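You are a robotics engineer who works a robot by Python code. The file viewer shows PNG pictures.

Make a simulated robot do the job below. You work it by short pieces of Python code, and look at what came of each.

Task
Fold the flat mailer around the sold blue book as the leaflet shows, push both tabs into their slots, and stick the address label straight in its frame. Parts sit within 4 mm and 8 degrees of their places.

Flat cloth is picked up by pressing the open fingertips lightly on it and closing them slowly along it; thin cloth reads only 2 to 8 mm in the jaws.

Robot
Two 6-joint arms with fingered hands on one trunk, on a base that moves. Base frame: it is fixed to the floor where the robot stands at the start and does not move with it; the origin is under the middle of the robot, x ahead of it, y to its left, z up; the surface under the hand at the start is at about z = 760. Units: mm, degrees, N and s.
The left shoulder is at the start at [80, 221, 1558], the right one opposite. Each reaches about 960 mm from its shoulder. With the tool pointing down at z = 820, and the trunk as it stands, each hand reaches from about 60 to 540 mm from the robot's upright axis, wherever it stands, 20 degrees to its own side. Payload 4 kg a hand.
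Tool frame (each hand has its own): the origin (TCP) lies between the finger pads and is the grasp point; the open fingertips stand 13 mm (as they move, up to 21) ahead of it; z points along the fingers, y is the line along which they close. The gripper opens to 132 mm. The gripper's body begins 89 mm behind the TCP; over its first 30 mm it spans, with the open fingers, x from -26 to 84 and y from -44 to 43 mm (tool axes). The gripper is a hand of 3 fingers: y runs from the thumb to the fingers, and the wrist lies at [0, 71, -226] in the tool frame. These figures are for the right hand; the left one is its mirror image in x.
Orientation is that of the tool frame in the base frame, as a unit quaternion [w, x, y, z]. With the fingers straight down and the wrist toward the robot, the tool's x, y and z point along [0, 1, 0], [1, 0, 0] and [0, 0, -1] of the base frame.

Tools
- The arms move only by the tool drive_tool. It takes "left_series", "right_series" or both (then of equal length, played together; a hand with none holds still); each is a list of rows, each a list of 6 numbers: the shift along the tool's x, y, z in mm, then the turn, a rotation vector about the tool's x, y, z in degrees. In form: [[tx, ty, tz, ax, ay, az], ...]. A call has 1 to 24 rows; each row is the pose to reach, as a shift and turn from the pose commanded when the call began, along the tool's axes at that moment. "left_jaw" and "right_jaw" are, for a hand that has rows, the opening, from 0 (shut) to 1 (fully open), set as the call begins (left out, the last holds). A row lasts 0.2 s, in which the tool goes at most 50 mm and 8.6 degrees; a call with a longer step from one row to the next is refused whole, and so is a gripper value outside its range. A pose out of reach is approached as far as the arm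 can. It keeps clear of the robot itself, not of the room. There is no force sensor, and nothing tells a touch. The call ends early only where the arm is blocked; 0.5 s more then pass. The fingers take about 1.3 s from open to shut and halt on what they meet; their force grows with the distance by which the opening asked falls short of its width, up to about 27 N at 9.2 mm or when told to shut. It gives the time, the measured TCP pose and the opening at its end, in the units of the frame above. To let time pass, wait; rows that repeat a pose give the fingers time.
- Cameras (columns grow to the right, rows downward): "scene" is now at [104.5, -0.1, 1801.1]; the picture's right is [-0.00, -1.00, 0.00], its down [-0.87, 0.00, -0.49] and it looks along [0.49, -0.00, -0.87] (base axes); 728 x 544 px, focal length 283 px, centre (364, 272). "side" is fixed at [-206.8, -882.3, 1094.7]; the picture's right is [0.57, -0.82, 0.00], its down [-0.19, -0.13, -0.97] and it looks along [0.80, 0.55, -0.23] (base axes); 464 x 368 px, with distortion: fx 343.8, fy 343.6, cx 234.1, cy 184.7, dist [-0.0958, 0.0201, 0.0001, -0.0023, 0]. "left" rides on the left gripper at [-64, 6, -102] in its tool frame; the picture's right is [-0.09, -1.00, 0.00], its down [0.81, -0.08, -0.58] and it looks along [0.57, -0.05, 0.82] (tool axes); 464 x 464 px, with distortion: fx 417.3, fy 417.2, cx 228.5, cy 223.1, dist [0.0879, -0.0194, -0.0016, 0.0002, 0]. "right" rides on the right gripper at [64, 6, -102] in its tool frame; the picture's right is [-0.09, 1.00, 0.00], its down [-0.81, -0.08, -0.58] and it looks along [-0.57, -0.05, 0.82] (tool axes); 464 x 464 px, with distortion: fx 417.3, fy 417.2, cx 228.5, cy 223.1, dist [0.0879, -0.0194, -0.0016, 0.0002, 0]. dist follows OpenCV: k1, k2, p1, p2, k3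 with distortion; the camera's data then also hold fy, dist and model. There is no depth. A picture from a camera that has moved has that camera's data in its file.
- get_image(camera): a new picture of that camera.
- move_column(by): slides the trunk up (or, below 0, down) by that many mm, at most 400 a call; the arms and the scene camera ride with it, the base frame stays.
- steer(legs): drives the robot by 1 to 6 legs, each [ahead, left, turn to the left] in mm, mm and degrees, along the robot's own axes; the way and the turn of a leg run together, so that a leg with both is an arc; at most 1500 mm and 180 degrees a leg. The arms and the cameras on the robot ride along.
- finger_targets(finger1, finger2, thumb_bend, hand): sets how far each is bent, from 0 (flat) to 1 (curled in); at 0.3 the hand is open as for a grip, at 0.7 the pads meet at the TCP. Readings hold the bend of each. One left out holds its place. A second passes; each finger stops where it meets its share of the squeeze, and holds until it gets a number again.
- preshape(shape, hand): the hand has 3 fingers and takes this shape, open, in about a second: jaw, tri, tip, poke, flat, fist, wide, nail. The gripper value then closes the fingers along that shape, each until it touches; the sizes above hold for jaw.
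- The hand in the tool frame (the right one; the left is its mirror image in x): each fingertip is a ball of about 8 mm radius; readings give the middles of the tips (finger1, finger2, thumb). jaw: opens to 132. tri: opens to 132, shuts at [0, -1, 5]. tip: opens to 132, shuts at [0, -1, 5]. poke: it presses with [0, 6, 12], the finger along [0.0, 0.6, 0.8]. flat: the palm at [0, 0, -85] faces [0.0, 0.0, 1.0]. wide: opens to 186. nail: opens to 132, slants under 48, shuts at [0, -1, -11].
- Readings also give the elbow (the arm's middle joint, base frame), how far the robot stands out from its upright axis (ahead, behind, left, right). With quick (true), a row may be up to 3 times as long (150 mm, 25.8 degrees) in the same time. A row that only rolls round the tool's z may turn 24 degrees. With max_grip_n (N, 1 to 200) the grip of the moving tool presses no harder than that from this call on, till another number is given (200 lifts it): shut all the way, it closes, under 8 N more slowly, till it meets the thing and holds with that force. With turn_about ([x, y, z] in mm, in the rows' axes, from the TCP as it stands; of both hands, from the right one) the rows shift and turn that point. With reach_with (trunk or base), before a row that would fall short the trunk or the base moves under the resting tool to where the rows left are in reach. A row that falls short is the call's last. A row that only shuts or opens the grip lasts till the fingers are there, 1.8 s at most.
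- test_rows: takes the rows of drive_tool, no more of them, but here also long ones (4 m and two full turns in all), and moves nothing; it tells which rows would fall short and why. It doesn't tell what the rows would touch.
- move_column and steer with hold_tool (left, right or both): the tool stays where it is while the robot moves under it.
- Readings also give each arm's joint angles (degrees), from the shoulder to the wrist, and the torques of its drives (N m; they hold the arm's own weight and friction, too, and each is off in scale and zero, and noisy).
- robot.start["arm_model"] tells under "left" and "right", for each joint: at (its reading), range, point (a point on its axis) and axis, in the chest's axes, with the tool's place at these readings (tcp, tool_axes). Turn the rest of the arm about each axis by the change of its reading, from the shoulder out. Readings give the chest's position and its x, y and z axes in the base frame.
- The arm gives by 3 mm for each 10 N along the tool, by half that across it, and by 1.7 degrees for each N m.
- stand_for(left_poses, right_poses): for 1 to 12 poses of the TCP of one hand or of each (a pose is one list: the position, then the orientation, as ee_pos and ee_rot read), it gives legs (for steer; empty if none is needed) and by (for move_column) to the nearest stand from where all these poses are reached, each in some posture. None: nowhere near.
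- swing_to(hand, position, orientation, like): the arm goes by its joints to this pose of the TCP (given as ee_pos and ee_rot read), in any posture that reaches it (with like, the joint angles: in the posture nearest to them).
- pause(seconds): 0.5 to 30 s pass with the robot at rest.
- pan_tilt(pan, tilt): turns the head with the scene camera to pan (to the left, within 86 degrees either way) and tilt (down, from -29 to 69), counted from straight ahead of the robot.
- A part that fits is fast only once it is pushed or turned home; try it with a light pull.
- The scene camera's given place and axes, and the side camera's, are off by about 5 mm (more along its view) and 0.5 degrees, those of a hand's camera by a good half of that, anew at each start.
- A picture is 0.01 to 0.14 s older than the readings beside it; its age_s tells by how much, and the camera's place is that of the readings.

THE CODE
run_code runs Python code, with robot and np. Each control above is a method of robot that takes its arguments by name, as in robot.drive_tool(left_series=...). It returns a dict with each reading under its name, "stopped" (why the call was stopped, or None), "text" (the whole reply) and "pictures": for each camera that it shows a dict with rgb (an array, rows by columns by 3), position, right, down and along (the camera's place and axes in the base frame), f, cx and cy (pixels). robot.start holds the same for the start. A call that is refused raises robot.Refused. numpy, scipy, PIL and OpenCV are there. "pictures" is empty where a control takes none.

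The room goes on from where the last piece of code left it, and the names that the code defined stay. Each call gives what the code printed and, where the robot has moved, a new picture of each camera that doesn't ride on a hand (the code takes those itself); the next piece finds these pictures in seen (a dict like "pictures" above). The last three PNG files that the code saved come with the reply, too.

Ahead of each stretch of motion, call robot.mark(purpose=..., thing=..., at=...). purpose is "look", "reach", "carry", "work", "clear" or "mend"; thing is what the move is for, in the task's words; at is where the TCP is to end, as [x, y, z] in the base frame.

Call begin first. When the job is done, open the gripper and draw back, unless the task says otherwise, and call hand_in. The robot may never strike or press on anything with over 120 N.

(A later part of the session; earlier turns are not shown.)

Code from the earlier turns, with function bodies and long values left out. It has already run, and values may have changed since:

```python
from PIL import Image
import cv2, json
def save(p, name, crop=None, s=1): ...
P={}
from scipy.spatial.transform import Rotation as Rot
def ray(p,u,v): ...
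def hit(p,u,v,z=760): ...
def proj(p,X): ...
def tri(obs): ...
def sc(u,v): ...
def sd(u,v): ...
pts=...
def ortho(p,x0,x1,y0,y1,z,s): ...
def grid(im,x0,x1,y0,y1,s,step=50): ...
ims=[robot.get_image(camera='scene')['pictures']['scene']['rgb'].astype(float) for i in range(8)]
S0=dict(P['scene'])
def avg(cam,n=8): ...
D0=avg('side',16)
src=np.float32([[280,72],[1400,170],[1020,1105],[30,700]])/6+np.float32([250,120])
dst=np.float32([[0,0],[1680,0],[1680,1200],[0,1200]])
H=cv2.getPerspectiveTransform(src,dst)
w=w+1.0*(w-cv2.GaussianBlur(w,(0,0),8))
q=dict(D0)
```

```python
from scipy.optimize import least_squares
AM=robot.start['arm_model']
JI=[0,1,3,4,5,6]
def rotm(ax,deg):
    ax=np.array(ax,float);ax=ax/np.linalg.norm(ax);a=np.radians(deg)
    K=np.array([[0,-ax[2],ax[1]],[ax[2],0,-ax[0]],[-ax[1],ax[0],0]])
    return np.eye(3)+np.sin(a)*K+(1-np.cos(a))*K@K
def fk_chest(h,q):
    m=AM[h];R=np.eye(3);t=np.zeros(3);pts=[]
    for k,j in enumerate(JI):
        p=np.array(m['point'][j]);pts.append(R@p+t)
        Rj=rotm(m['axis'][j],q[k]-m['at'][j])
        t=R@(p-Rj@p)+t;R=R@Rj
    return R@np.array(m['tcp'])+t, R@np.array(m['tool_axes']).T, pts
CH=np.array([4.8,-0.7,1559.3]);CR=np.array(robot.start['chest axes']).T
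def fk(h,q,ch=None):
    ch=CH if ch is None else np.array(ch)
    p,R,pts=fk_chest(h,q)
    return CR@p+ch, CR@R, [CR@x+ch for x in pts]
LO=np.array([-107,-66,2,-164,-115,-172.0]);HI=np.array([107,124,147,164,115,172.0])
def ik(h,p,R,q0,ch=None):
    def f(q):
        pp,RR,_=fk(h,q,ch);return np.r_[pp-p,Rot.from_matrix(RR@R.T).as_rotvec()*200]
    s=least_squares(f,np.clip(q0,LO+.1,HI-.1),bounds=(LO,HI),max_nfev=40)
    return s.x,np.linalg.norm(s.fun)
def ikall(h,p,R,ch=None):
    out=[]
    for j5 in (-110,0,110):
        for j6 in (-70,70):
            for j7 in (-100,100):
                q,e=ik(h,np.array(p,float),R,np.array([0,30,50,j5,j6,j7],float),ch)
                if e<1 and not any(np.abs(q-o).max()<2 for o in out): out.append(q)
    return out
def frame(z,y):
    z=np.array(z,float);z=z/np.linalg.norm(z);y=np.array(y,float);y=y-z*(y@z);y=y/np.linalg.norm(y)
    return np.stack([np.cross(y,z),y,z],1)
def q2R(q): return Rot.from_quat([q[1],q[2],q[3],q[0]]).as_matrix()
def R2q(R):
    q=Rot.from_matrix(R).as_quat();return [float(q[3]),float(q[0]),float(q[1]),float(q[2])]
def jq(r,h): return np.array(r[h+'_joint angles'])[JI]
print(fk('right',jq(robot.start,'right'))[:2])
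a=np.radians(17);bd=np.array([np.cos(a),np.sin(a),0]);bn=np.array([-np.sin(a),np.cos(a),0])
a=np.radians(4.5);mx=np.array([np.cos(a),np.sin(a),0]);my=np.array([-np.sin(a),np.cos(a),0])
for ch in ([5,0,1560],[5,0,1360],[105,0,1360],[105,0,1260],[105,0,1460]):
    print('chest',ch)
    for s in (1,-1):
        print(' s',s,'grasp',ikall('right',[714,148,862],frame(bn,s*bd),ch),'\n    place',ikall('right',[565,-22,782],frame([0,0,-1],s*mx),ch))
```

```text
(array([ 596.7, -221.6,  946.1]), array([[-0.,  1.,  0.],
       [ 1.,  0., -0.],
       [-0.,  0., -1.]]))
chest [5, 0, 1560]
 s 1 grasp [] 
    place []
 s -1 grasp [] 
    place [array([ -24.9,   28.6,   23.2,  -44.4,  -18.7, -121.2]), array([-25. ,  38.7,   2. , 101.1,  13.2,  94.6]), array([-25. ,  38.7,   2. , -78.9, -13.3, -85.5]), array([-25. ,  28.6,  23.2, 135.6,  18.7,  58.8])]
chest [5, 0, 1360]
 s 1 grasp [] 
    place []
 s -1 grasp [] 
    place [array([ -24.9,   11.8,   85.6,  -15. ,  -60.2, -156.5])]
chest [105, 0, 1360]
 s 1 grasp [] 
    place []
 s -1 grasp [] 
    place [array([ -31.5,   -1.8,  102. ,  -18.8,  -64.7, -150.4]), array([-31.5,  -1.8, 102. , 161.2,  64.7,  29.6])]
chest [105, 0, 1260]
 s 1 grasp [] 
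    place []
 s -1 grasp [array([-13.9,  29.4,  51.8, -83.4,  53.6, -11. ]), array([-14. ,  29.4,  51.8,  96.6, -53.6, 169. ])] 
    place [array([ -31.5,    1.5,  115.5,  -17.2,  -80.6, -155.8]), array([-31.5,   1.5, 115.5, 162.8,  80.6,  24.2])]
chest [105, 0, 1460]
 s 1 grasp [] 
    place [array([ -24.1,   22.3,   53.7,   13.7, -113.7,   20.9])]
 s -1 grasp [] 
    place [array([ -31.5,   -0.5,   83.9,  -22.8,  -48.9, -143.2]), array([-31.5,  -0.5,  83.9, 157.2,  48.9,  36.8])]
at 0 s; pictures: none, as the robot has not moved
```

```python
def wrap(a): return (a+180)%360-180
GEO={}
for h in ('left','right'):
    m=AM[h];Rt=np.array(m['tool_axes']).T;U,_,Vt=np.linalg.svd(Rt);Rt=U@Vt
    W=np.array(m['point'][5]);GEO[h]=dict(Rt=Rt,wt=Rt.T@(W-np.array(m['tcp'])),W=W,S=np.array(m['point'][1]),E=np.array(m['point'][3]))
    print(h,GEO[h]['wt'])
OFF={h:np.array(robot.start[h+'_ee_pos'])-fk(h,jq(robot.start,h))[0] for h in GEO}
print(OFF)
def aik(h,p,R,ch=None,lim=True):
    ch=CH if ch is None else np.array(ch,float)
    g=GEO[h];m=AM[h]
    pc=CR.T@(np.array(p,float)-OFF[h]-ch);Rc=CR.T@R
    w=pc+Rc@g['wt'];d=w-g['S']
    yaw=np.degrees(np.arctan2(d[1],d[0]));q1=yaw*np.sign(m['axis'][0][2])
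    r=np.hypot(d[0],d[1]);z=d[2];D=np.hypot(r,z)
    u=g['E']-g['S'];f=g['W']-g['E'];l1=np.hypot(u[0],u[2]);l2=np.hypot(f[0],f[2])
    a1=np.degrees(np.arctan2(u[2],u[0]));a2=np.degrees(np.arctan2(f[2],f[0]))
    c=(D*D-l1*l1-l2*l2)/(2*l1*l2)
    if abs(c)>1: return []
    e=np.degrees(np.arccos(c))
    b1=np.degrees(np.arctan2(z,r)-np.arctan2(l2*np.sin(np.radians(e)),l1+l2*c))
    q2=m['at'][1]+b1-a1;q4=m['at'][3]+e-(a2-a1)
    Ra=rotm(m['axis'][0],q1)@rotm(m['axis'][1],q2-m['at'][1]+q4-m['at'][3])
    M=Ra.T@Rc@g['Rt'].T@rotm(m['axis'][5],m['at'][5])
    a5=np.array(m['axis'][4]);a5=a5/np.linalg.norm(a5);a6=np.array([0,-1.0,0]);B=np.stack([a5,a6,np.cross(a5,a6)],1)
    a7=rotm(m['axis'][5],-m['at'][5])@np.array(m['axis'][6]);s7=np.sign(a7@a5)
    e5,e6,e7=Rot.from_matrix(B.T@M@B).as_euler('XYX',degrees=True)
    out=[]
    for x in ((e5,e6,e7),(e5+180,-e6,e7+180)):
        q=np.array([q1,q2,q4,wrap(x[0]),x[1],wrap(x[2]*s7)])
        if not lim or (np.all(q>=LO) and np.all(q<=HI)): out.append(q)
    return out
import warnings;warnings.filterwarnings('ignore')
q=aik('right',[565,-22,782],frame([0,0,-1],-mx),[105,0,1360]);print(q,fk('right',q[0],[105,0,1360])[:2])
Z=np.array([0,0,1.0])
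def cs(a): return np.cos(np.radians(a)),np.sin(np.radians(a))
def keyposes(t=20):
    c,s=cs(t);K=[]
    K.append(('bookgrasp','right',[714,148,865],frame(bn*c-Z*s,-bd)))
    K.append(('bookplace','right',[565,-22,782],frame(-Z*c-my*s,-mx)))
    c,s=cs(30)
    K.append(('wingR','right',[580,-220,780],frame(-Z*c+my*s,my)))
    K.append(('wingL','left',[550,175,780],frame(-Z*c-my*s,-my)))
    K.append(('lidL','left',[770,100,780],frame(-Z*c-my*s,-my)))
    K.append(('lidLtop','left',[640,80,900],frame(-Z*c-my*s,-my)))
    c,s=cs(40)
    K.append(('frontL','left',[460,20,780],frame(-Z*c+mx*s,mx)))
    K.append(('frontR','right',[460,-60,780],frame(-Z*c+mx*s,mx)))
    c,s=cs(15)
    K.append(('label','right',[720,-225,826],frame(mx*c-Z*s,Z)))
    K.append(('label2','right',[570,-70,810],frame(my*c-Z*s,Z)))
    return K
for ch in ([60,0,1300],[105,0,1300],[105,0,1360],[140,0,1360],[140,0,1400]):
    print(ch)
    for n,h,p,R in keyposes(): print('  ',n,aik(h,p,R,ch) or ('X',aik(h,p,R,ch,False)))
```

```text
left [   0.1   70.8 -225.6]
right [   0.1   70.7 -225.6]
{'left': array([ 4.6,  0.2, -3.8]), 'right': array([ 4.5,  0.1, -3.3])}
[array([-31.8,  -2.3, 103.1, 161.1,  65.3,  29.7]), array([ -31.8,   -2.3,  103.1,  -18.9,  -65.3, -150.3])] (array([560.7, -22.8, 785. ]), array([[ 0.1, -1. ,  0. ],
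       [-1. , -0.1, -0. ],
       [ 0. , -0. , -1. ]]))
[60, 0, 1300]
   bookgrasp [array([ -14.3,   36.1,   47.7, -104.6,   50.8,   -8.7]), array([-14.3,  36.1,  47.7,  75.4, -50.8, 171.3])]
   bookplace [array([-37.6,  10. ,  96.3, 144.6,  79.8,  23.8]), array([ -37.6,   10. ,   96.3,  -35.4,  -79.8, -156.2])]
   wingR [array([   6.5,   11.5,   97.2,  -10.3, -106.5, -104.1])]
   wingL [array([   0.8,    5.4,  105. ,  -10.7, -110.8,  -90. ])]
   lidL [array([ -6.3,  44.4,  44.5,  -9.8, -90.8, -79.2])]
   lidLtop ('X', [array([-10.2,  25.9,  97.3, 168.2, 125.1,  98. ]), array([ -10.2,   25.9,   97.3,  -11.8, -125.1,  -82. ])])
   frontL [array([ -41.9,   -9.6,  119. ,    0. , -109.4,   46.4])]
   frontR [array([ -33.6,  -14.8,  123.5,    0. , -108.7,   29.1])]
   label [array([  3. ,   0.3, 101.1,   4.7, -66.7,  -8. ])]
   label2 [array([   6.2,   10.4,   86.2, -144.9,  101.5,   85.1]), array([   6.2,   10.4,   86.2,   35.1, -101.5,  -94.9])]
[105, 0, 1300]
   bookgrasp [array([ -15.4,   26.7,   63.6, -109.7,   51.5,   -0.4])]
   bookplace [array([-41.5,   4.8, 102.8, 143.1,  83. ,  26. ]), array([ -41.5,    4.8,  102.8,  -36.9,  -83. , -154. ])]
   wingR [array([   7.2,    4.9,  105.6,  -10.3, -108.2, -105.1])]
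   wingL [array([   0.8,   -1.2,  112.8,  -10.8, -111.8,  -90.3])]
   lidL [array([ -6.8,  34.2,  62.7,  -9.9, -98.7, -80.1])]
   lidLtop ('X', [array([-11.2,  20. , 106.7, 167.6, 128.8,  98.1]), array([ -11.2,   20. ,  106.7,  -12.4, -128.8,  -81.9])])
   frontL [array([ -48.1,  -14.6,  123.4,    0. , -108.8,   52.6])]
   frontR [array([ -39.5,  -20.7,  128. ,    0. , -107.3,   35. ])]
   label [array([  3.4,  -6.5, 108.3,   4.9, -67.1,  -8.4])]
   label2 [array([   6.8,    3.5,   94.8, -144.7,  103.3,   85.5]), array([   6.8,    3.5,   94.8,   35.3, -103.3,  -94.5])]
[105, 0, 1360]
   bookgrasp [array([ -15.4,   29.4,   48.9, -100. ,   48.4,  -15.5]), array([-15.4,  29.4,  48.9,  80. , -48.4, 164.5])]
   bookplace [array([-41.4,   3.8,  93.9, 142. ,  75.1,  32.1]), array([ -41.4,    3.8,   93.9,  -38. ,  -75.1, -147.9])]
   wingR [array([   7.2,    3.4,   97.2,   -9.9,  -98.5, -103.4])]
   wingL [array([   0.8,   -2.8,  104.3,  -10.2, -101.9,  -88.4])]
   lidL [array([ -6.8,  35.3,  50.8,  -9.8, -88.1, -78.2])]
   lidLtop ('X', [array([-11.2,  16. , 101.5, 168.9, 119.8, 100.3]), array([ -11.2,   16. ,  101.5,  -11.1, -119.8,  -79.7])])
   frontL [array([-48.1, -15.8, 114.3,   0. , -98.5,  52.6])]
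   frontR [array([-39.4, -21.7, 118.7,   0. , -96.9,  34.9])]
   label [array([  3.4,  -6.6,  98.4,   5.4, -57.2,  -9.4])]
   label2 [array([   6.8,    4. ,   84.2, -145.6,   95. ,   79.7]), array([   6.8,    4. ,   84.2,   34.4,  -95. , -100.3])]
[140, 0, 1360]
   bookgrasp [array([ -16.5,   22.1,   60.5, -103.8,   48.3,   -9.6]), array([-16.5,  22.1,  60.5,  76.2, -48.3, 170.4])]
   bookplace [array([-44.9,  -0.1,  98.4, 140.9,  77.7,  34.5]), array([ -44.9,   -0.1,   98.4,  -39.1,  -77.7, -145.5])]
   wingR [array([   7.9,   -1.8,  103.2,   -9.9,  -99. , -104.1])]
   wingL [array([   0.9,   -8.2,  109.7,  -10.2, -102. ,  -88.5])]
   lidL [array([ -7.2,  27.8,  63.2,  -9.8, -93.1, -78.6])]
   lidLtop ('X', [array([-12.1,  11.2, 108.2, 168.7, 121.8, 100.8]), array([ -12.1,   11.2,  108.2,  -11.3, -121.8,  -79.2])])
   frontL [array([-53.9, -19.3, 117. ,   0. , -97.7,  58.4])]
   frontR [array([-45.3, -25.8, 121.4,   0. , -95.5,  40.9])]
   label [array([  3.7, -11.9, 103.3,   5.6, -56.8,  -9.9])]
   label2 [array([   7.5,   -1.4,   90.3, -145.7,   95.9,   79.5]), array([   7.5,   -1.4,   90.3,   34.3,  -95.9, -100.5])]
[140, 0, 1400]
   bookgrasp [array([-16.5,  24.9,  49.1, -96. ,  46.9, -21. ]), array([-16.5,  24.9,  49.1,  84. , -46.9, 159. ])]
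   bookplace [array([-44.9,   0. ,  91.6, 139.8,  72.6,  38.9]), array([ -44.9,    0. ,   91.6,  -40.2,  -72.6, -141.1])]
   wingR [array([   7.9,   -2. ,   96.7,   -9.8,  -92.5, -103. ])]
   wingL [array([  0.9,  -8.4, 103.2, -10. , -95.4, -87.3])]
   lidL [array([ -7.2,  29.2,  54.3,  -9.8, -85.6, -77.3])]
   lidLtop ('X', [array([-12.1,   9.1, 103.9, 169.4, 115.5, 102.2]), array([ -12.1,    9.1,  103.9,  -10.6, -115.5,  -77.8])])
   frontL [array([-53.9, -19.1, 110.1,   0. , -91.1,  58.4])]
   frontR [array([-45.3, -25.4, 114.4,   0. , -89. ,  40.8])]
   label [array([  3.7, -11. ,  95.8,   6.1, -50.2, -10.7])]
   label2 [array([   7.5,   -0.2,   82.3, -145.9,   90.2,   75.7]), array([   7.5,   -0.2,   82.3,   34.1,  -90.2, -104.3])]
at 0 s; pictures: none, as the robot has not moved
```

```python
from scipy.spatial.transform import Slerp
def slerp(Ra,Rb,t): return Slerp([0,1],Rot.from_matrix([Ra,Rb]))(t).as_matrix()
for ch in ([105,0,1360],[140,0,1360],[140,0,1400]):
  for t in (0,15):
    c,s=cs(t)
    Ra=frame(bn*c-Z*s,-bd);Rb=frame(-Z*c-my*s,-mx)
    print(ch,t)
    for h in ('left',):
        print('  pre',aik(h,np.array([714,148,865])-bn*60,Ra,ch,False))
        for u in (0,.25,.5,.75,1):
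            p=np.array([714,148,865])*(1-u)+np.array([565,-22,782])*u+Z*60*np.sin(np.pi*u)
            print('  ',h,u,aik(h,p,slerp(Ra,Rb,u),ch,False))
```

```text
[105, 0, 1360] 0
  pre []
   left 0 []
   left 0.25 [array([-34.9,  36.8,  42. , 109.4,  93.2,  26.3]), array([ -34.9,   36.8,   42. ,  -70.6,  -93.2, -153.7])]
   left 0.5 [array([-37.6,  24.5,  74.2, 124.5,  94.7,  23.2]), array([ -37.6,   24.5,   74.2,  -55.5,  -94.7, -156.8])]
   left 0.75 [array([-38.7,  14.3,  90.9, 139.5,  88.9,  32.2]), array([ -38.7,   14.3,   90.9,  -40.5,  -88.9, -147.8])]
   left 1 [array([-38.6,   2.5,  97.9, 152.3,  71.1,  45.3]), array([ -38.6,    2.5,   97.9,  -27.7,  -71.1, -134.7])]
[105, 0, 1360] 15
  pre []
   left 0 []
   left 0.25 [array([-32.8,  29.7,  62.7, 119.1,  92.1,  23.1]), array([ -32.8,   29.7,   62.7,  -60.9,  -92.1, -156.9])]
   left 0.5 [array([-33.9,  19.9,  87.3, 135.3,  92.7,  24.8]), array([ -33.9,   19.9,   87.3,  -44.7,  -92.7, -155.2])]
   left 0.75 [array([-33.4,   8.9, 100.7, 151.2,  83.3,  34.5]), array([ -33.4,    8.9,  100.7,  -28.8,  -83.3, -145.5])]
   left 1 [array([-31.8,  -3.3, 102.9, 165.2,  59.9,  44.6]), array([ -31.8,   -3.3,  102.9,  -14.8,  -59.9, -135.4])]
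[140, 0, 1360] 0
  pre []
   left 0 []
   left 0.25 [array([-37. ,  29.7,  54.1, 109.3,  96.8,  22.2]), array([ -37. ,   29.7,   54.1,  -70.7,  -96.8, -157.8])]
   left 0.5 [array([-40. ,  20. ,  81.1, 124. ,  98. ,  22.6]), array([ -40. ,   20. ,   81.1,  -56. ,  -98. , -157.4])]
   left 0.75 [array([-41.5,  10.2,  96.4, 138.8,  91.7,  33.4]), array([ -41.5,   10.2,   96.4,  -41.2,  -91.7, -146.6])]
   left 1 [array([-41.9,  -1.6, 102.4, 150.9,  73.1,  48.1]), array([ -41.9,   -1.6,  102.4,  -29.1,  -73.1, -131.9])]
[140, 0, 1360] 15
  pre []
   left 0 [array([-31.5,  46.9,  12.9, 103.6,  90.7,  40.8]), array([ -31.5,   46.9,   12.9,  -76.4,  -90.7, -139.2])]
   left 0.25 [array([-34.8,  24.3,  71.3, 118.8,  95.4,  21.3]), array([ -34.8,   24.3,   71.3,  -61.2,  -95.4, -158.7])]
   left 0.5 [array([-36.3,  15.5,  93.6, 134.6,  95.6,  25. ]), array([ -36.3,   15.5,   93.6,  -45.4,  -95.6, -155. ])]
   left 0.75 [array([-36.2,   4.7, 106. , 150.1,  85.5,  36.3]), array([ -36.2,    4.7,  106. ,  -29.9,  -85.5, -143.7])]
   left 1 [array([-35. ,  -7.7, 107.4, 163. ,  60.7,  48.1]), array([ -35. ,   -7.7,  107.4,  -17. ,  -60.7, -131.9])]
[140, 0, 1400] 0
  pre []
   left 0 []
   left 0.25 [array([-36.9,  32.7,  42.1, 110.1,  93.8,  30.8]), array([ -36.9,   32.7,   42.1,  -69.9,  -93.8, -149.2])]
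   left 0.5 [array([-40. ,  19.8,  74.7, 124.6,  94.2,  28.1]), array([ -40. ,   19.8,   74.7,  -55.4,  -94.2, -151.9])]
   left 0.75 [array([-41.5,   9.5,  90.7, 138.7,  86.8,  37.6]), array([ -41.5,    9.5,   90.7,  -41.3,  -86.8, -142.4])]
   left 1 [array([-41.9,  -1.7,  95.9, 149.7,  67.3,  51.6]), array([ -41.9,   -1.7,   95.9,  -30.3,  -67.3, -128.4])]
[140, 0, 1400] 15
  pre []
   left 0 []
   left 0.25 [array([-34.8,  24.9,  63.7, 119.2,  92. ,  27.4]), array([ -34.8,   24.9,   63.7,  -60.8,  -92. , -152.6])]
   left 0.5 [array([-36.3,  14.5,  88.3, 134.8,  91.1,  29.5]), array([ -36.3,   14.5,   88.3,  -45.2,  -91.1, -150.5])]
   left 0.75 [array([-36.1,   3.5, 100.6, 149.7,  79.8,  39.6]), array([ -36.1,    3.5,  100.6,  -30.3,  -79.8, -140.4])]
   left 1 [array([-35. ,  -7.7, 100.7, 161.7,  54.4,  50.4]), array([ -35. ,   -7.7,  100.7,  -18.3,  -54.4, -129.6])]
at 0 s; pictures: none, as the robot has not moved
```

```python
ST=dict(robot.start)
CMD={h:(np.array(ST[h+'_ee_pos']),q2R(ST[h+'_ee_rot'])) for h in ('left','right')}
def meas(h): return np.array(ST[h+'_ee_pos']),q2R(ST[h+'_ee_rot'])
def ang(Ra,Rb): return np.degrees(np.linalg.norm(Rot.from_matrix(Ra.T@Rb).as_rotvec()))
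def upd(r,sync=()):
    global CH,CR
    ST.update({k:v for k,v in r.items() if k!='pictures'})
    CH=np.array(ST['chest position']);CR=np.array(ST['chest axes']).T
    for h in sync: CMD[h]=meas(h)
    if r.get('stopped'): print('STOPPED',r['stopped'])
    return r
def rep(hs=('left','right')):
    for h in hs:
        p,R=meas(h);print(h,'t',ST['time_s'],'p',p,'err',p-CMD[h][0],'ang %.1f'%ang(R,CMD[h][1]),'w',ST[h+'_grip_width'],'q',jq(ST,h),'\n   tau',np.array(ST[h+'_joint torques'])[JI],'bend',ST[h+'_bend'],'tips',ST[h+'_fingertips'])
def torows(h,poses):
    p0,R0=CMD[h]
    return [[float(x) for x in np.r_[R0.T@(p-p0),np.degrees(Rot.from_matrix(R0.T@R).as_rotvec())]] for p,R in poses]
def seg(a,b,v=35,w=7.5,n=None,ease=False):
    if n is None: n=max(1,int(np.ceil(max(np.linalg.norm(b[0]-a[0])/v,ang(a[1],b[1])/w))))
    us=np.arange(1,n+1)/n
    if ease: us=0.5*us+0.5*(us*us*(3-2*us))
    return [(a[0]*(1-u)+b[0]*u,slerp(a[1],b[1],min(1,u))) for u in us]
def path(h,wps,v=35,w=7.5):
    out=[];a=CMD[h]
    for b in wps:
        vv=b[2] if len(b)>2 else v
        b=(np.array(b[0],float),a[1] if b[1] is None else b[1]);out+=seg(a,b,vv,w);a=b
    return out
def chk(h,poses):
    q=jq(ST,h);bad=[]
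    for i,(p,R) in enumerate(poses):
        s=aik(h,p,R,None,False)
        if not s: bad.append((i,'reach'));continue
        q=min(s,key=lambda x:np.abs(wrap(x-q)).max())
        if np.any(q<LO+1) or np.any(q>HI-1): bad.append((i,q))
    print(h,len(poses),'rows; end q',q,'bad',bad);return not bad
def go(left=None,right=None,**kw):
    n=max(len(left or []),len(right or []));L={'left':left,'right':right}
    for h in L:
        if L[h]: L[h]=list(L[h])+[L[h][-1]]*(n-len(L[h]))
    for i in range(0,n,24):
        a=dict(kw) if i==0 else {}
        for h in L:
            if L[h]: a[h+'_series']=torows(h,L[h][i:i+24])
        r=upd(robot.drive_tool(**a))
        for h in L:
            if L[h]: CMD[h]=L[h][i:i+24][-1]
        if r.get('stopped'):
            print(r['text'][:600])
            for h in L:
                if L[h]: CMD[h]=meas(h)
            break
    return r
def q7(q): return [float(x) for x in (q[0],q[1],0,q[2],q[3],q[4],q[5])]
def handpts(h,p,R,op=84):
    sx=1 if h=='right' else -1
    L=np.array([[0,-op,13],[20,op,13],[-20,op,13],[84*sx,6,-102],[0,71,-226]],float);return p+L@R.T
def swingpts(h,qa,qb,ch=None,n=8,op=84,extra=None):
    for u in np.linspace(0,1,n+1):
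        p,R,_=fk(h,qa*(1-u)+qb*u,ch);p=p+OFF[h];H=handpts(h,p,R,op)
        if extra is not None: H=p+extra@R.T
        print('  %.2f'%u,p,'min',H.min(0),'max',H.max(0))
DX,DZ=90,-190
off=np.array([-DX,0,-DZ])
c,s=cs(20);Rg=frame(bn*c-Z*s,-bd);pg=np.array([713,148,865.]);ppre=pg-Rg[:,2]*85
c,s=cs(30);RwL=frame(-Z*c-my*s,-my);RwR=frame(-Z*c+my*s,my)
pL=np.array([500,190,880.])
qR=aik('right',ppre+off,Rg);qL=aik('left',pL+off,RwL,None,False)
print(ppre,qR,qL,aik('right',pg+off,Rg))
swingpts('right',jq(ST,'right'),[q for q in qR if q[4]>0][0]);print();swingpts('left',jq(ST,'left'),[q for q in qL if q[4]<0][0])
```

```text
[736.4  71.6 894.1] [array([  -7.1,   32.1,   47.8, -101.6,   56.8,  -15.5]), array([ -7.1,  32.1,  47.8,  78.4, -56.8, 164.5])] [array([  3.7,  -5.6, 122.7, 168.8, 116.8,  85.7]), array([   3.7,   -5.6,  122.7,  -11.2, -116.8,  -94.3])] [array([-15.3,  32.6,  41.7, -96.5,  48.1, -20.8]), array([-15.3,  32.6,  41.7,  83.5, -48.1, 159.2])]
  0.00 [ 601.2 -221.5  942.8] min [ 517.2 -241.5  929.5] max [ 685.2 -137.5 1169. ]
  0.12 [ 689.9 -258.4  936.6] min [ 617.7 -274.5  894.6] max [ 773.9 -160.2 1168. ]
  0.25 [ 777.1 -272.3  970.1] min [ 664.7 -310.5  911.1] max [ 847.1 -177.8 1166.9]
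  0.38 [ 845.9 -248.7 1028. ] min [ 661.  -306.1  967. ] max [ 889.  -177.2 1165.7]
  0.50 [ 881.4 -186.9 1088.2] min [ 657.2 -252.2 1038.7] max [ 903.8 -104.6 1164.6]
  0.62 [ 874.8 -100.6 1129.9] min [ 653.2 -177.1 1057.4] max [ 930.   -23.1 1178.3]
  0.75 [ 826.4  -13.2 1140.8] min [ 649.1 -168.8 1063.9] max [ 903.8   42.3 1171.8]
  0.88 [ 745.1   50.2 1121.2] min [ 644.9 -160.5 1056.9] max [ 830.    77.8 1161.9]
  1.00 [ 646.4   71.5 1084. ] min [ 560.5 -152.4 1040. ] max [ 723.1  107.7 1161.3]

  0.00 [600.5 220.3 941.3] min [516.5 136.3 928.2] max [ 684.5  240.3 1167.4]
  0.12 [601.3 211.7 941.8] min [519.7 139.2 921. ] max [ 688.2  224.9 1172.6]
  0.25 [594.2 203.7 948.5] min [517.6 145.  919.7] max [ 681.   229.2 1181.2]
  0.38 [579.5 196.7 960.3] min [510.3 138.6 923.9] max [ 663.   233.  1193.2]
  0.50 [557.3 191.2 976.4] min [489.2 123.8 933.3] max [ 634.3  236.2 1208.6]
  0.62 [528.4 187.5 996. ] min [449.6 113.1 947.6] max [ 595.9  238.7 1227.2]
  0.75 [ 493.5  185.9 1018.5] min [408.  106.9 966.5] max [ 548.9  243.8 1249. ]
  0.88 [ 453.6  186.7 1043.2] min [365.4 105.6 989.6] max [ 495.1  249.5 1273.7]
  1.00 [ 409.9  189.9 1070. ] min [ 322.5  109.3 1016.7] max [ 436.   255.9 1301.2]
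at 0 s; pictures: none, as the robot has not moved
```

```python
CAM={}
for h in ('left','right'):
    p,R=np.array(robot.start[h+'_ee_pos']),q2R(robot.start[h+'_ee_rot']);c=P[h]
    CAM[h]=dict(t=R.T@(c['position']-p),R=R.T@np.stack([c['right'],c['down'],c['along']],1))
    print(h,CAM[h]['t'],np.round(CAM[h]['R'].T,3).tolist())
def vcam(h,p,R):
    c={k:P[h][k] for k in ('f','fy','cx','cy','dist')};Rc=R@CAM[h]['R']
    c.update(position=np.array(p)+R@CAM[h]['t'],right=Rc[:,0],down=Rc[:,1],along=Rc[:,2]);return c
T=np.array([[487,76,765],[503,-133,765],[644,-121,765],[628,87,765],[652,130,865],[652,130,765],[850,0,765],[455,73,765],[550,175,765]],float)
for pl,yaw,pit in (([450,190,880],0,8),([450,170,880],-12,8),([450,160,890],-15,8),([450,170,900],-15,12)):
    R=rotm(Z,yaw)@rotm(my,-pit)@RwL
    print(pl,yaw,pit,aik('left',np.array(pl)+off,R,None,False)[-1],proj(vcam('left',pl,R),T).round().tolist())
pr=np.array([610,-30,910.])
qR=[q for q in aik('right',pr+off,Rg) if q[4]>0][0];print(qR)
swingpts('right',jq(ST,'right'),qR)
```

```text
left [ -63.1    4.5 -101.3] [[-0.092, -0.996, 0.002], [0.815, -0.076, -0.575], [0.573, -0.052, 0.818]]
right [  63.8    5.8 -101.9] [[-0.094, 0.996, -0.002], [-0.814, -0.078, -0.576], [-0.573, -0.053, 0.818]]
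[450, 190, 880] 0 8 [   4.4  -18.8  133.8  -10.5 -106.8  -93. ] [[156.0, 70.0], [-70.0, 1.0], [1.0, 161.0], [172.0, 238.0], [136.0, 376.0], [214.0, 279.0], [116.0, 330.0], [149.0, 10.0], [284.0, 212.0]]
[450, 170, 880] -12 8 [   1.1  -17.1  132.5   -9.  -105.8 -101.1] [[196.0, 115.0], [-6.0, 95.0], [62.0, 229.0], [231.0, 280.0], [214.0, 431.0], [280.0, 318.0], [186.0, 385.0], [184.0, 60.0], [346.0, 236.0]]
[450, 160, 890] -15 8 [  -0.9  -16.   133.4   -8.9 -107.7 -102.4] [[222.0, 117.0], [22.0, 111.0], [88.0, 239.0], [258.0, 282.0], [250.0, 434.0], [309.0, 319.0], [212.0, 393.0], [209.0, 64.0], [377.0, 231.0]]
[450, 170, 900] -15 12 [   2.2  -18.1  136.4   -7.4 -104.2 -104.3] [[220.0, 94.0], [27.0, 92.0], [97.0, 216.0], [261.0, 254.0], [254.0, 392.0], [311.0, 287.0], [222.0, 359.0], [205.0, 41.0], [372.0, 201.0]]
[   4.2    7.7   86.5 -107.6   71.4   -3.3]
  0.00 [ 601.2 -221.5  942.8] min [ 517.2 -241.5  929.5] max [ 685.2 -137.5 1169. ]
  0.12 [ 692.4 -278.1  936.2] min [ 622.7 -292.1  889.6] max [ 774.3 -176.7 1164.7]
  0.25 [ 775.  -310.6  983.4] min [ 640.6 -346.6  918.4] max [ 838.1 -210.3 1161.8]
  0.38 [ 828.3 -300.5 1061.8] min [ 622.7 -356.3  997.8] max [ 860.  -225.  1160.2]
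  0.50 [ 839.3 -246.6 1138.9] min [ 603.4 -310.1 1065. ] max [ 871.2 -165.9 1204.2]
  0.62 [ 804.8 -165.5 1186. ] min [ 582.8 -244.5 1088.9] max [ 866.6  -89.2 1232. ]
  0.75 [ 731.5  -85.3 1188.6] min [ 561.  -248.1 1093.6] max [ 811.5  -31.4 1213.5]
  0.88 [ 631.8  -34.4 1152.4] min [ 538.1 -251.2 1079.1] max [ 716.5  -11.3 1170.3]
  1.00 [ 520.   -29.9 1099.9] min [ 434.1 -253.7 1055.9] max [ 596.8    6.4 1177.2]
at 0 s; pictures: none, as the robot has not moved
```

```python
pL=np.array([455,165,895.]);RL=rotm(Z,-15)@rotm(my,-10)@RwL
pl=path('left',[(pL+off,RL)],v=35,w=7.5)
ok=chk('left',pl)
print(robot.test_rows(left_series=torows('left',pl))['text'])
robot.mark(purpose='reach',thing='left wing of the mailer',at=[float(x) for x in pL+off])
go(left=pl)
robot.mark(purpose='reach',thing='blue book',at=[float(x) for x in pr+off])
try:
    r=upd(robot.swing_to(hand='right',position=[float(x) for x in pr+off],orientation=R2q(Rg),like=q7(qR)),['right'])
    print(r['text'])
except robot.Refused as e: print('refused',e)
rep()
```

```text
left 15 rows; end q [   0.6  -16.3  134.3   -8.2 -106.2 -103.3] bad [(0, array([  -0.6,   31.6,   51.7,   -3.3, -121.3,   -7.2])), (1, array([  -1.2,   26. ,   62.8,   -6.6, -124.2,  -14.9])), (2, array([  -1.8,   21.4,   71.9,   -9.7, -125.6,  -22.7])), (3, array([  -2.3,   17.2,   79.9,  -12.5, -126.2,  -30.4])), (4, array([  -2.6,   13.3,   87.1,  -14.8, -125.9,  -38. ])), (5, array([  -2.9,    9.8,   93.6,  -16.6, -125.1,  -45.4])), (6, array([  -3.1,    6.4,   99.6,  -17.9, -123.8,  -52.5])), (7, array([  -3.2,    3.1,  105.1,  -18.5, -122.1,  -59.3])), (8, array([  -3.1,    0. ,  110.3,  -18.6, -120.1,  -65.9])), (9, array([  -2.9,   -3. ,  115.1,  -18.1, -117.9,  -72.3])), (10, array([  -2.6,   -5.9,  119.5,  -17.1, -115.6,  -78.6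]))]
left hand would fall short: row 1, 2, 3, 4, 5, 6, 7, 8, 9, 10, 11, 12, 13, 14, 15 (row 1: joint 5 at its end (1 is at the shoulder); short by 19.0 mm and 7.0 degrees; another posture of the arm reaches the last pose; with reach_with the robot looks for a place from which the rows are in reach)
left fingertips at the last pose, as now bent (base frame): [[333.0, 103.0, 1116.0], [356.0, 99.0, 1120.0], [381.0, 226.0, 1046.0]]
time_s: 6.4
left_ee_pos: [600.1, 220.6, 942.5]
left_ee_rot: [-0.001, 0.711, 0.704, -0.001]
left_grip_width: 131.9
left_shape: jaw
left_bend: [0.3, 0.3, 0.3]
left_fingertips: [[-12.0, 73.5, 4.9], [12.2, 74.1, 4.9], [0.1, -75.0, 3.7]]
left_joint angles: [-0.1, 39.0, 0.0, 36.7, -0.3, -115.7, -0.5]
left_joint torques: [1.89, 19.45, 1.51, 5.61, 0.19, -0.33, 0.33]
left_elbow: [347.0, 220.4, 1291.7]
right_ee_pos: [520.3, -30.0, 1100.0]
right_ee_rot: [-0.342, 0.66, -0.486, -0.46]
right_grip_width: 132.1
right_shape: jaw
right_bend: [0.3, 0.3, 0.3]
right_fingertips: [[12.4, 73.7, 4.8], [-11.9, 74.2, 4.7], [-0.3, -74.6, 3.8]]
right_joint angles: [4.4, 7.8, 0.0, 86.2, -107.3, 71.6, -3.9]
right_joint torques: [0.24, 11.54, -0.32, 7.68, 0.87, -0.17, 0.33]
right_elbow: [167.4, -224.6, 1192.0]
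trunk travel left (down, up): [-811.0, 29.0]
robot x, y, heading: [0.0, -3.2, -0.1]
stands out: [726.0, 290.0, 293.0, 314.0]
chest position: [5.6, 0.6, 1558.0]
chest axes: [[1.0, 0.0, -0.0029], [0.0, 1.0, 0.0], [0.0029, 0.0, 1.0]]
head pan, tilt: [-0.1, 60.3]
left t 6.4 p [600.1 220.6 942.5] err [ 235.1   55.6 -142.5] ang 106.1 w 131.9 q [  -0.1   39.    36.7   -0.3 -115.7   -0.5] 
   tau [ 1.9 19.4  5.6  0.2 -0.3  0.3] bend [0.3, 0.3, 0.3] tips [[-12.0, 73.5, 4.9], [12.2, 74.1, 4.9], [0.1, -75.0, 3.7]]
right t 6.4 p [ 520.3  -30.  1100. ] err [0. 0. 0.] ang 0.0 w 132.1 q [   4.4    7.8   86.2 -107.3   71.6   -3.9] 
   tau [ 0.2 11.5  7.7  0.9 -0.2  0.3] bend [0.3, 0.3, 0.3] tips [[12.4, 73.7, 4.8], [-11.9, 74.2, 4.7], [-0.3, -74.6, 3.8]]
at 6 s; pictures: scene, side
```

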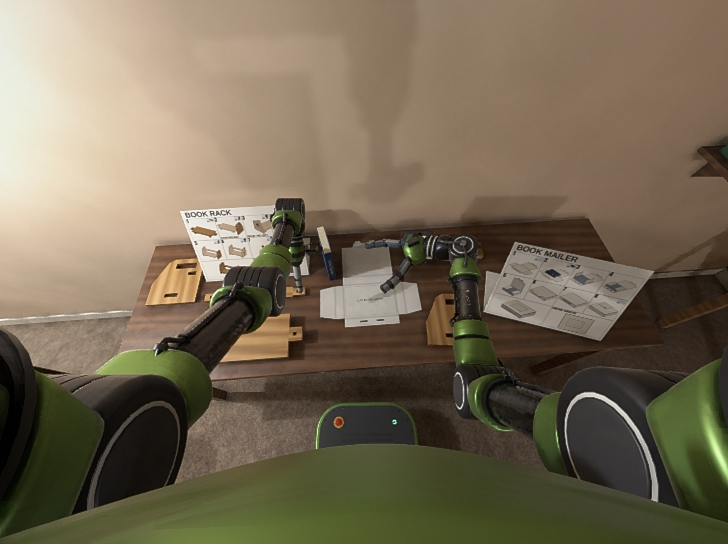

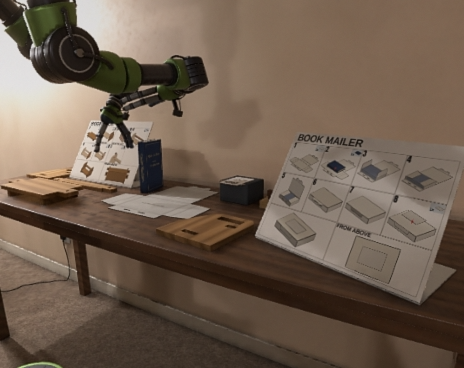

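```python
CMD['left']=meas('left')
def go(left=None,right=None,force=False,**kw):
    n=max(len(left or []),len(right or []));L={'left':left,'right':right}
    for h in L:
        if L[h]:
            L[h]=list(L[h])+[L[h][-1]]*(n-len(L[h]))
    t=robot.test_rows(**{h+'_series':torows(h,L[h][:24]) for h in L if L[h]})['text']
    if 'fall short' in t and not force: raise RuntimeError(t)
    for i in range(0,n,24):
        a=dict(kw) if i==0 else {}
        for h in L:
            if L[h]: a[h+'_series']=torows(h,L[h][i:i+24])
        r=upd(robot.drive_tool(**a));bad=False
        for h in L:
            if L[h]:
                CMD[h]=L[h][i:i+24][-1]
                if np.linalg.norm(meas(h)[0]-CMD[h][0])>12 or ang(meas(h)[1],CMD[h][1])>5: bad=True
        if r.get('stopped') or bad:
            for h in L:
                if L[h]: CMD[h]=meas(h)
            raise RuntimeError('move ended short: '+r['text'][:500])
    return r
def mark(p,t,at): robot.mark(purpose=p,thing=t,at=[float(x) for x in at])
qL=[q for q in aik('left',pL+off,RL) if q[4]<0][0]
swingpts('left',jq(ST,'left'),qL,n=4)
mark('reach','left wing of the mailer',pL+off)
r=upd(robot.swing_to(hand='left',position=[float(x) for x in pL+off],orientation=R2q(RL),like=q7(qL)),['left'])
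rep()
assert np.linalg.norm(meas('left')[0]-pL-off)<10
mark('reach','blue book',pr)
r=upd(robot.steer(legs=[[DX,0,0]]),['left','right'])
r=upd(robot.move_column(by=DZ),['left','right'])
print(r['text'])
L1=avg('left',4);R1=avg('right',4);S1=avg('scene',6)
save(L1,'a.png',None,2.5);save(R1,'b.png',None,2);save(S1,'c.png',(240,170,540,400),4)
```

```text
0.00 [601.8 221.1 940.3] min [517.9 137.1 927.3] max [ 686.   240.3 1166.4]
  0.25 [591.  190.9 938.8] min [517.2 138.  905.7] max [ 676.9  221.6 1172.2]
  0.50 [541.9 168.  968.1] min [461.3  96.5 917.9] max [ 612.   222.4 1198.7]
  0.75 [ 462.   158.2 1018.8] min [367.1  78.6 961.1] max [ 500.7  222.9 1245.9]
  1.00 [ 364.8  165.  1085. ] min [ 276.3   84.5 1032.5] max [ 386.   228.4 1312.7]
left t 10.4 p [ 365.5  164.1 1085.4] err [0. 0. 0.] ang 0.0 w 131.9 q [   0.5  -15.9  133.7   -8.2 -106.1 -103.1] 
   tau [2.  3.9 6.4 0.1 0.2 0.3] bend [0.3, 0.3, 0.3] tips [[-12.0, 73.5, 4.9], [12.2, 74.1, 4.9], [0.1, -75.0, 3.7]]
right t 10.4 p [ 520.   -30.  1100.1] err [-0.3  0.   0.1] ang 0.0 w 132.1 q [   4.4    8.1   85.9 -107.3   71.5   -4. ] 
   tau [-0.  11.8  7.3  1.  -0.2  0.3] bend [0.3, 0.3, 0.3] tips [[12.4, 73.7, 4.8], [-11.9, 74.2, 4.7], [-0.3, -74.6, 3.8]]
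time_s: 15.3
left_ee_pos: [451.5, 163.8, 897.5]
left_ee_rot: [0.265, 0.956, -0.109, 0.059]
left_grip_width: 131.9
left_shape: jaw
left_bend: [0.3, 0.3, 0.3]
left_fingertips: [[-12.0, 73.5, 4.9], [12.2, 74.1, 4.9], [0.1, -75.0, 3.7]]
left_joint angles: [0.5, -16.0, 0.0, 133.9, -8.2, -106.2, -103.1]
left_joint torques: [2.12, 3.92, 1.87, 6.52, 0.21, 0.37, 0.31]
left_elbow: [102.1, 223.3, 997.6]
right_ee_pos: [606.5, -30.9, 910.5]
right_ee_rot: [-0.34, 0.659, -0.487, -0.462]
right_grip_width: 132.1
right_shape: jaw
right_bend: [0.3, 0.3, 0.3]
right_fingertips: [[12.4, 73.7, 4.8], [-11.9, 74.2, 4.7], [-0.3, -74.6, 3.8]]
right_joint angles: [4.4, 8.0, 0.0, 86.0, -107.5, 71.6, -3.5]
right_joint torques: [-0.15, 11.73, 0.16, 7.25, 1.05, -0.16, 0.21]
right_elbow: [258.3, -227.6, 1004.0]
trunk travel left (down, up): [-621.0, 219.0]
robot x, y, heading: [87.0, 0.4, -0.2]
stands out: [603.0, 290.0, 293.0, 314.0]
chest position: [89.8, 0.3, 1368.5]
chest axes: [[1.0, 0.0, -0.0018], [0.0, 1.0, 0.0], [0.0018, 0.0, 1.0]]
head pan, tilt: [-0.1, 60.3]
at 15 s; pictures: scene, side, a.png, b.png, c.png
```

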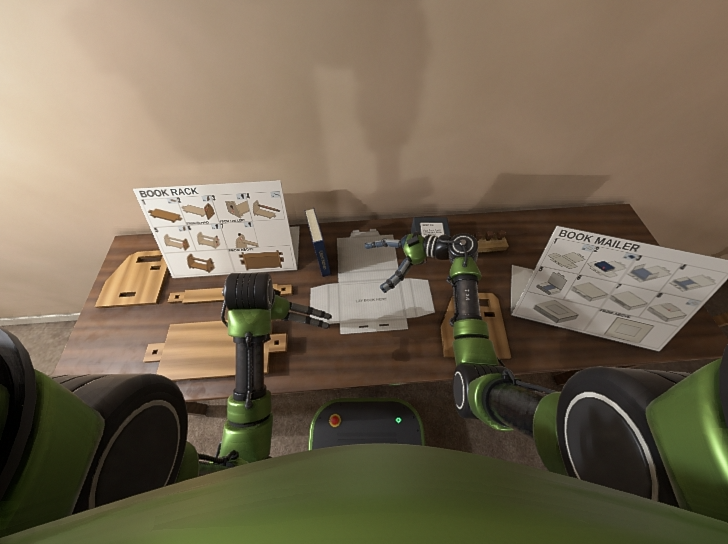

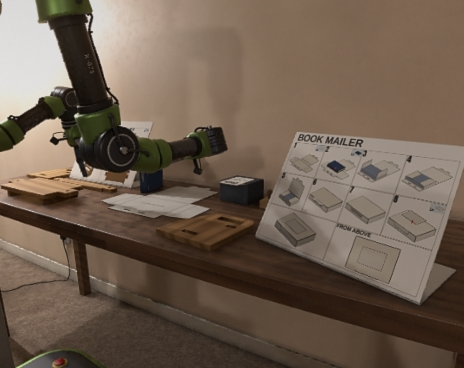

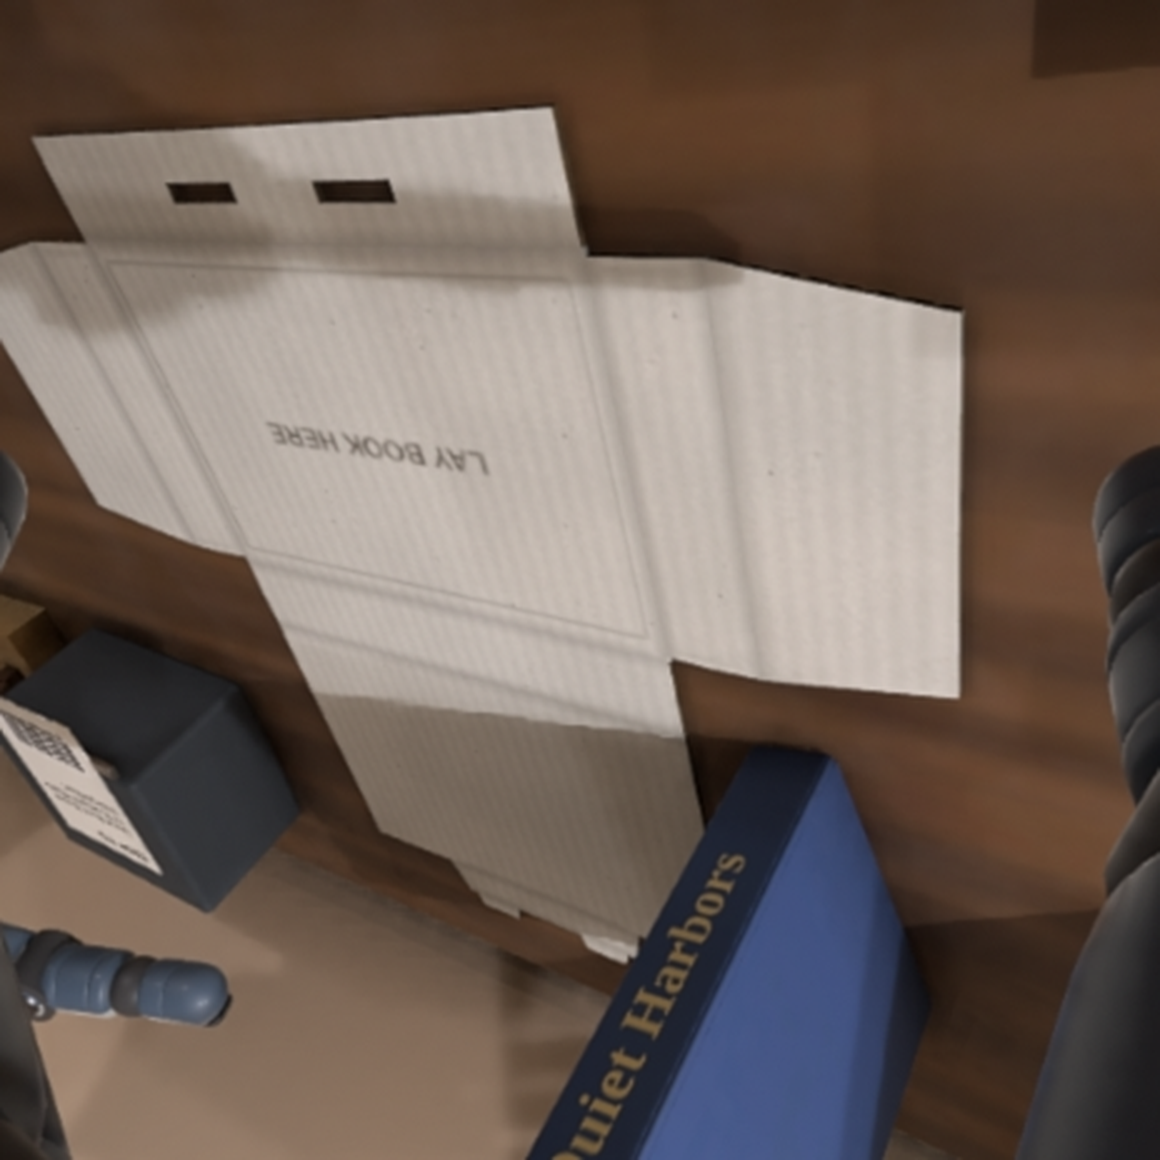

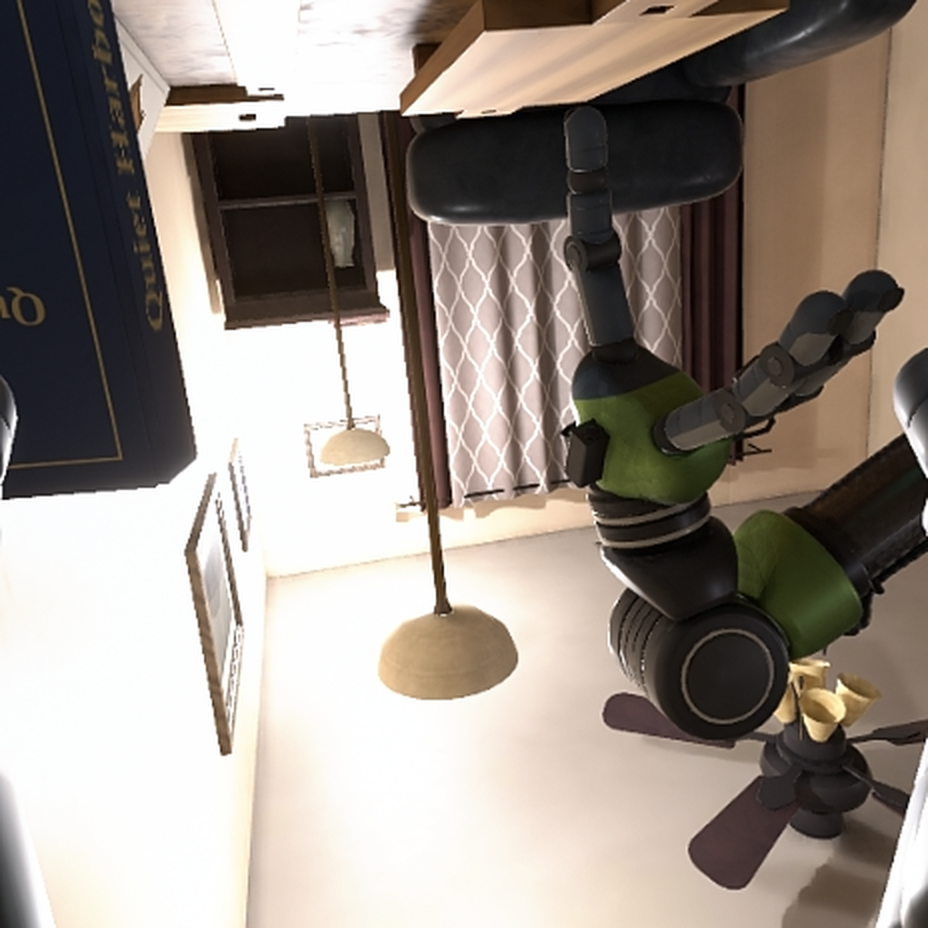

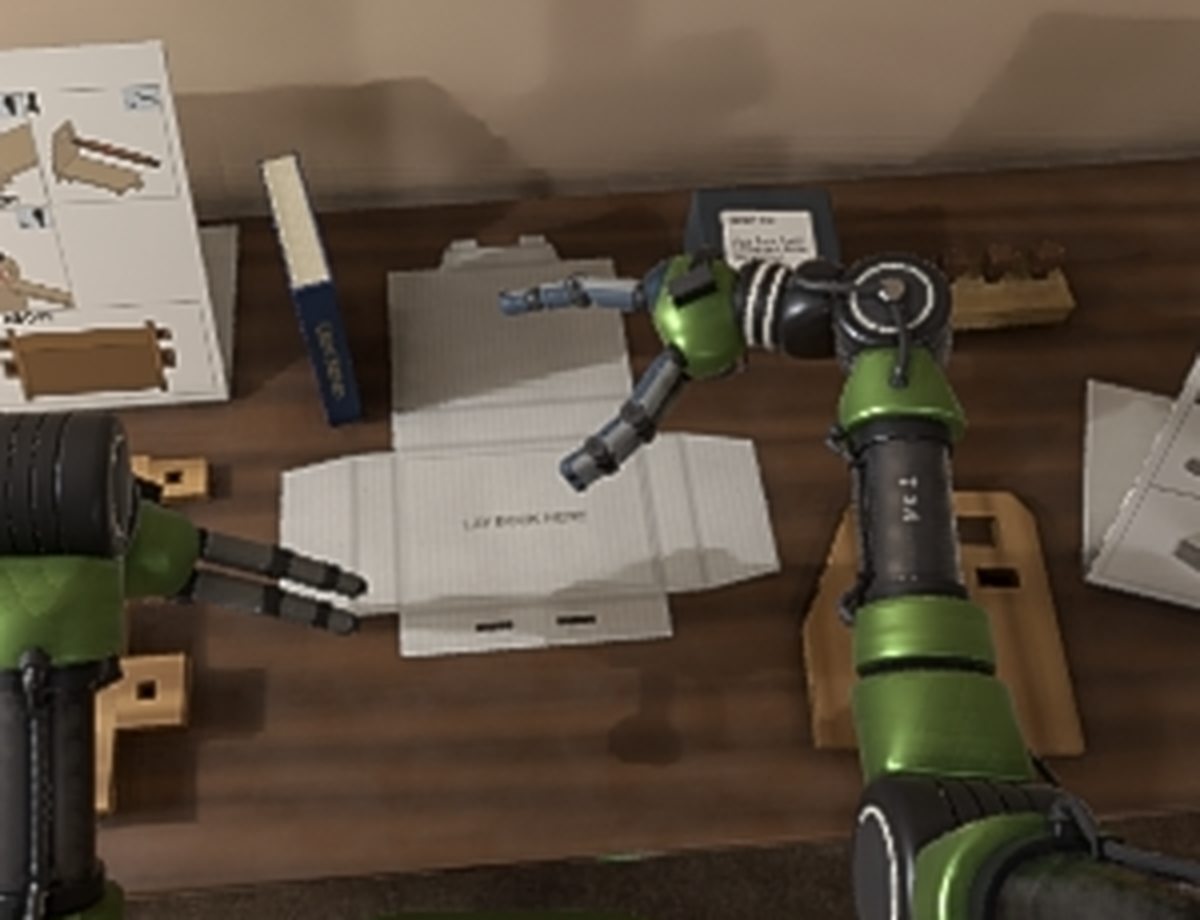

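```python
def zoom(p,name,u,v,r=30,s=12,gam=1.0,marks=()):
    u0,v0=int(u-r),int(v-r)
    M=np.float32([[s,0,-u0*s],[0,s,-v0*s]])
    im=cv2.warpAffine(p['rgb'],M,(2*r*s,2*r*s),flags=cv2.INTER_CUBIC)
    im=(255*(im/255.)**gam).astype(np.uint8)
    st=10 if r<=60 else 20
    for k in range((u0//st+1)*st,u0+2*r,st):
        cv2.line(im,((k-u0)*s,0),((k-u0)*s,8),(0,255,0),1);cv2.putText(im,str(k),((k-u0)*s-12,20),0,0.4,(0,255,0))
    for k in range((v0//st+1)*st,v0+2*r,st):
        cv2.line(im,(0,(k-v0)*s),(8,(k-v0)*s),(0,255,0),1);cv2.putText(im,str(k),(10,(k-v0)*s+4),0,0.4,(0,255,0))
    for a,b in marks: cv2.drawMarker(im,(int((a-u0)*s),int((b-v0)*s)),(255,0,0),0,9,1)
    if name: Image.fromarray(im).save(name)
    return im
def l1(u,v): return (L1,(u+.5)/2.5-.5,(v+.5)/2.5-.5)
def s1(u,v): return (S1,240+(u+.5)/4-.5,170+(v+.5)/4-.5)
for k,o in {'frontL':[l1(553,106),s1(401,657)],'frontR':[l1(33,137),s1(672,636)],'wingLnear':[l1(963,312)],'wingLfar':[l1(960,697),s1(282,473)],
 'wingRfar':[l1(100,505),s1(752,440),(P['right'],287,17)],'wingRfar2':[l1(100,505),(P['right'],287,17)],'lidR':[l1(380,830),s1(626,258)],'baseFL':[l1(672,660),s1(394,451)],
 'bk bot L':[l1(832,757),s1(331,425)],'bk bot R':[l1(752,745),s1(360,420)],'bk bot far L':[l1(930,1003)],'fr1':[l1(568,279)],'fr2':[l1(108,262)],'fr3':[l1(246,547)],'fr4':[l1(648,636)]}.items():
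    print(k,tri(o) if len(o)>1 else '',hit(*o[0],762),hit(*o[0],765))
im=ortho(L1,430,880,-240,200,763,2.6)
Image.fromarray(grid(im,430,880,-240,200,2.6,20)).save('a.png')
zoom(L1,'b.png',220,365,45,12,0.8)
zoom(L1,'c.png',70,395,35,14,0.7)
```

```text
frontL (array([452.9,  74. , 757.5]), [0.6, 0.6]) [450.8  77.2 762. ] [449.8  79.2 765. ]
frontR (array([ 468.5, -136.2,  758. ]), [1.3, 1.3]) [ 465.6 -129.1  762. ] [ 464.4 -124.2  765. ]
wingLnear  [491.7 172.9 762. ] [490.2 173.6 765. ]
wingLfar (array([612. , 180.3, 756.5]), [0.4, 0.4]) [605.9 181.1 762. ] [602.7 181.7 765. ]
wingRfar (array([ 637.7, -212.2,  762.1]), [2.2, 4.8, 4.7]) [ 634.6 -210.6  762. ] [ 631.1 -204.5  765. ]
wingRfar2 (array([ 635.9, -208.5,  762.5]), [2.1, 2.1]) [ 634.6 -210.6  762. ] [ 631.1 -204.5  765. ]
lidR (array([ 843.7, -121.1,  750.6]), [2.3, 2.3]) [ 823.7 -103.8  762. ] [817.5 -99.2 765. ]
baseFL (array([633.1,  87.2, 755.7]), [0.5, 0.5]) [625.4  90.9 762. ] [622.   92.7 765. ]
bk bot L (array([659.4, 142.6, 753.6]), [0.8, 0.8]) [648.1 145.2 762. ] [644.3 146.3 765. ]
bk bot R (array([661. , 116.8, 758.6]), [1.4, 1.4]) [655.1 117.8 762. ] [651.3 119.2 765. ]
bk bot far L  [765.6 181.  762. ] [760.3 181.6 765. ]
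fr1  [493.1  73.7 762. ] [491.6  75.8 765. ]
fr2  [ 507.  -119.9  762. ] [ 505.3 -115.1  765. ]
fr3  [ 633.3 -113.9  762. ] [ 629.8 -109.2  765. ]
fr4  [617.3  82.9 762. ] [614.   84.8 765. ]
at 15 s; pictures: a.png, b.png, c.png
```

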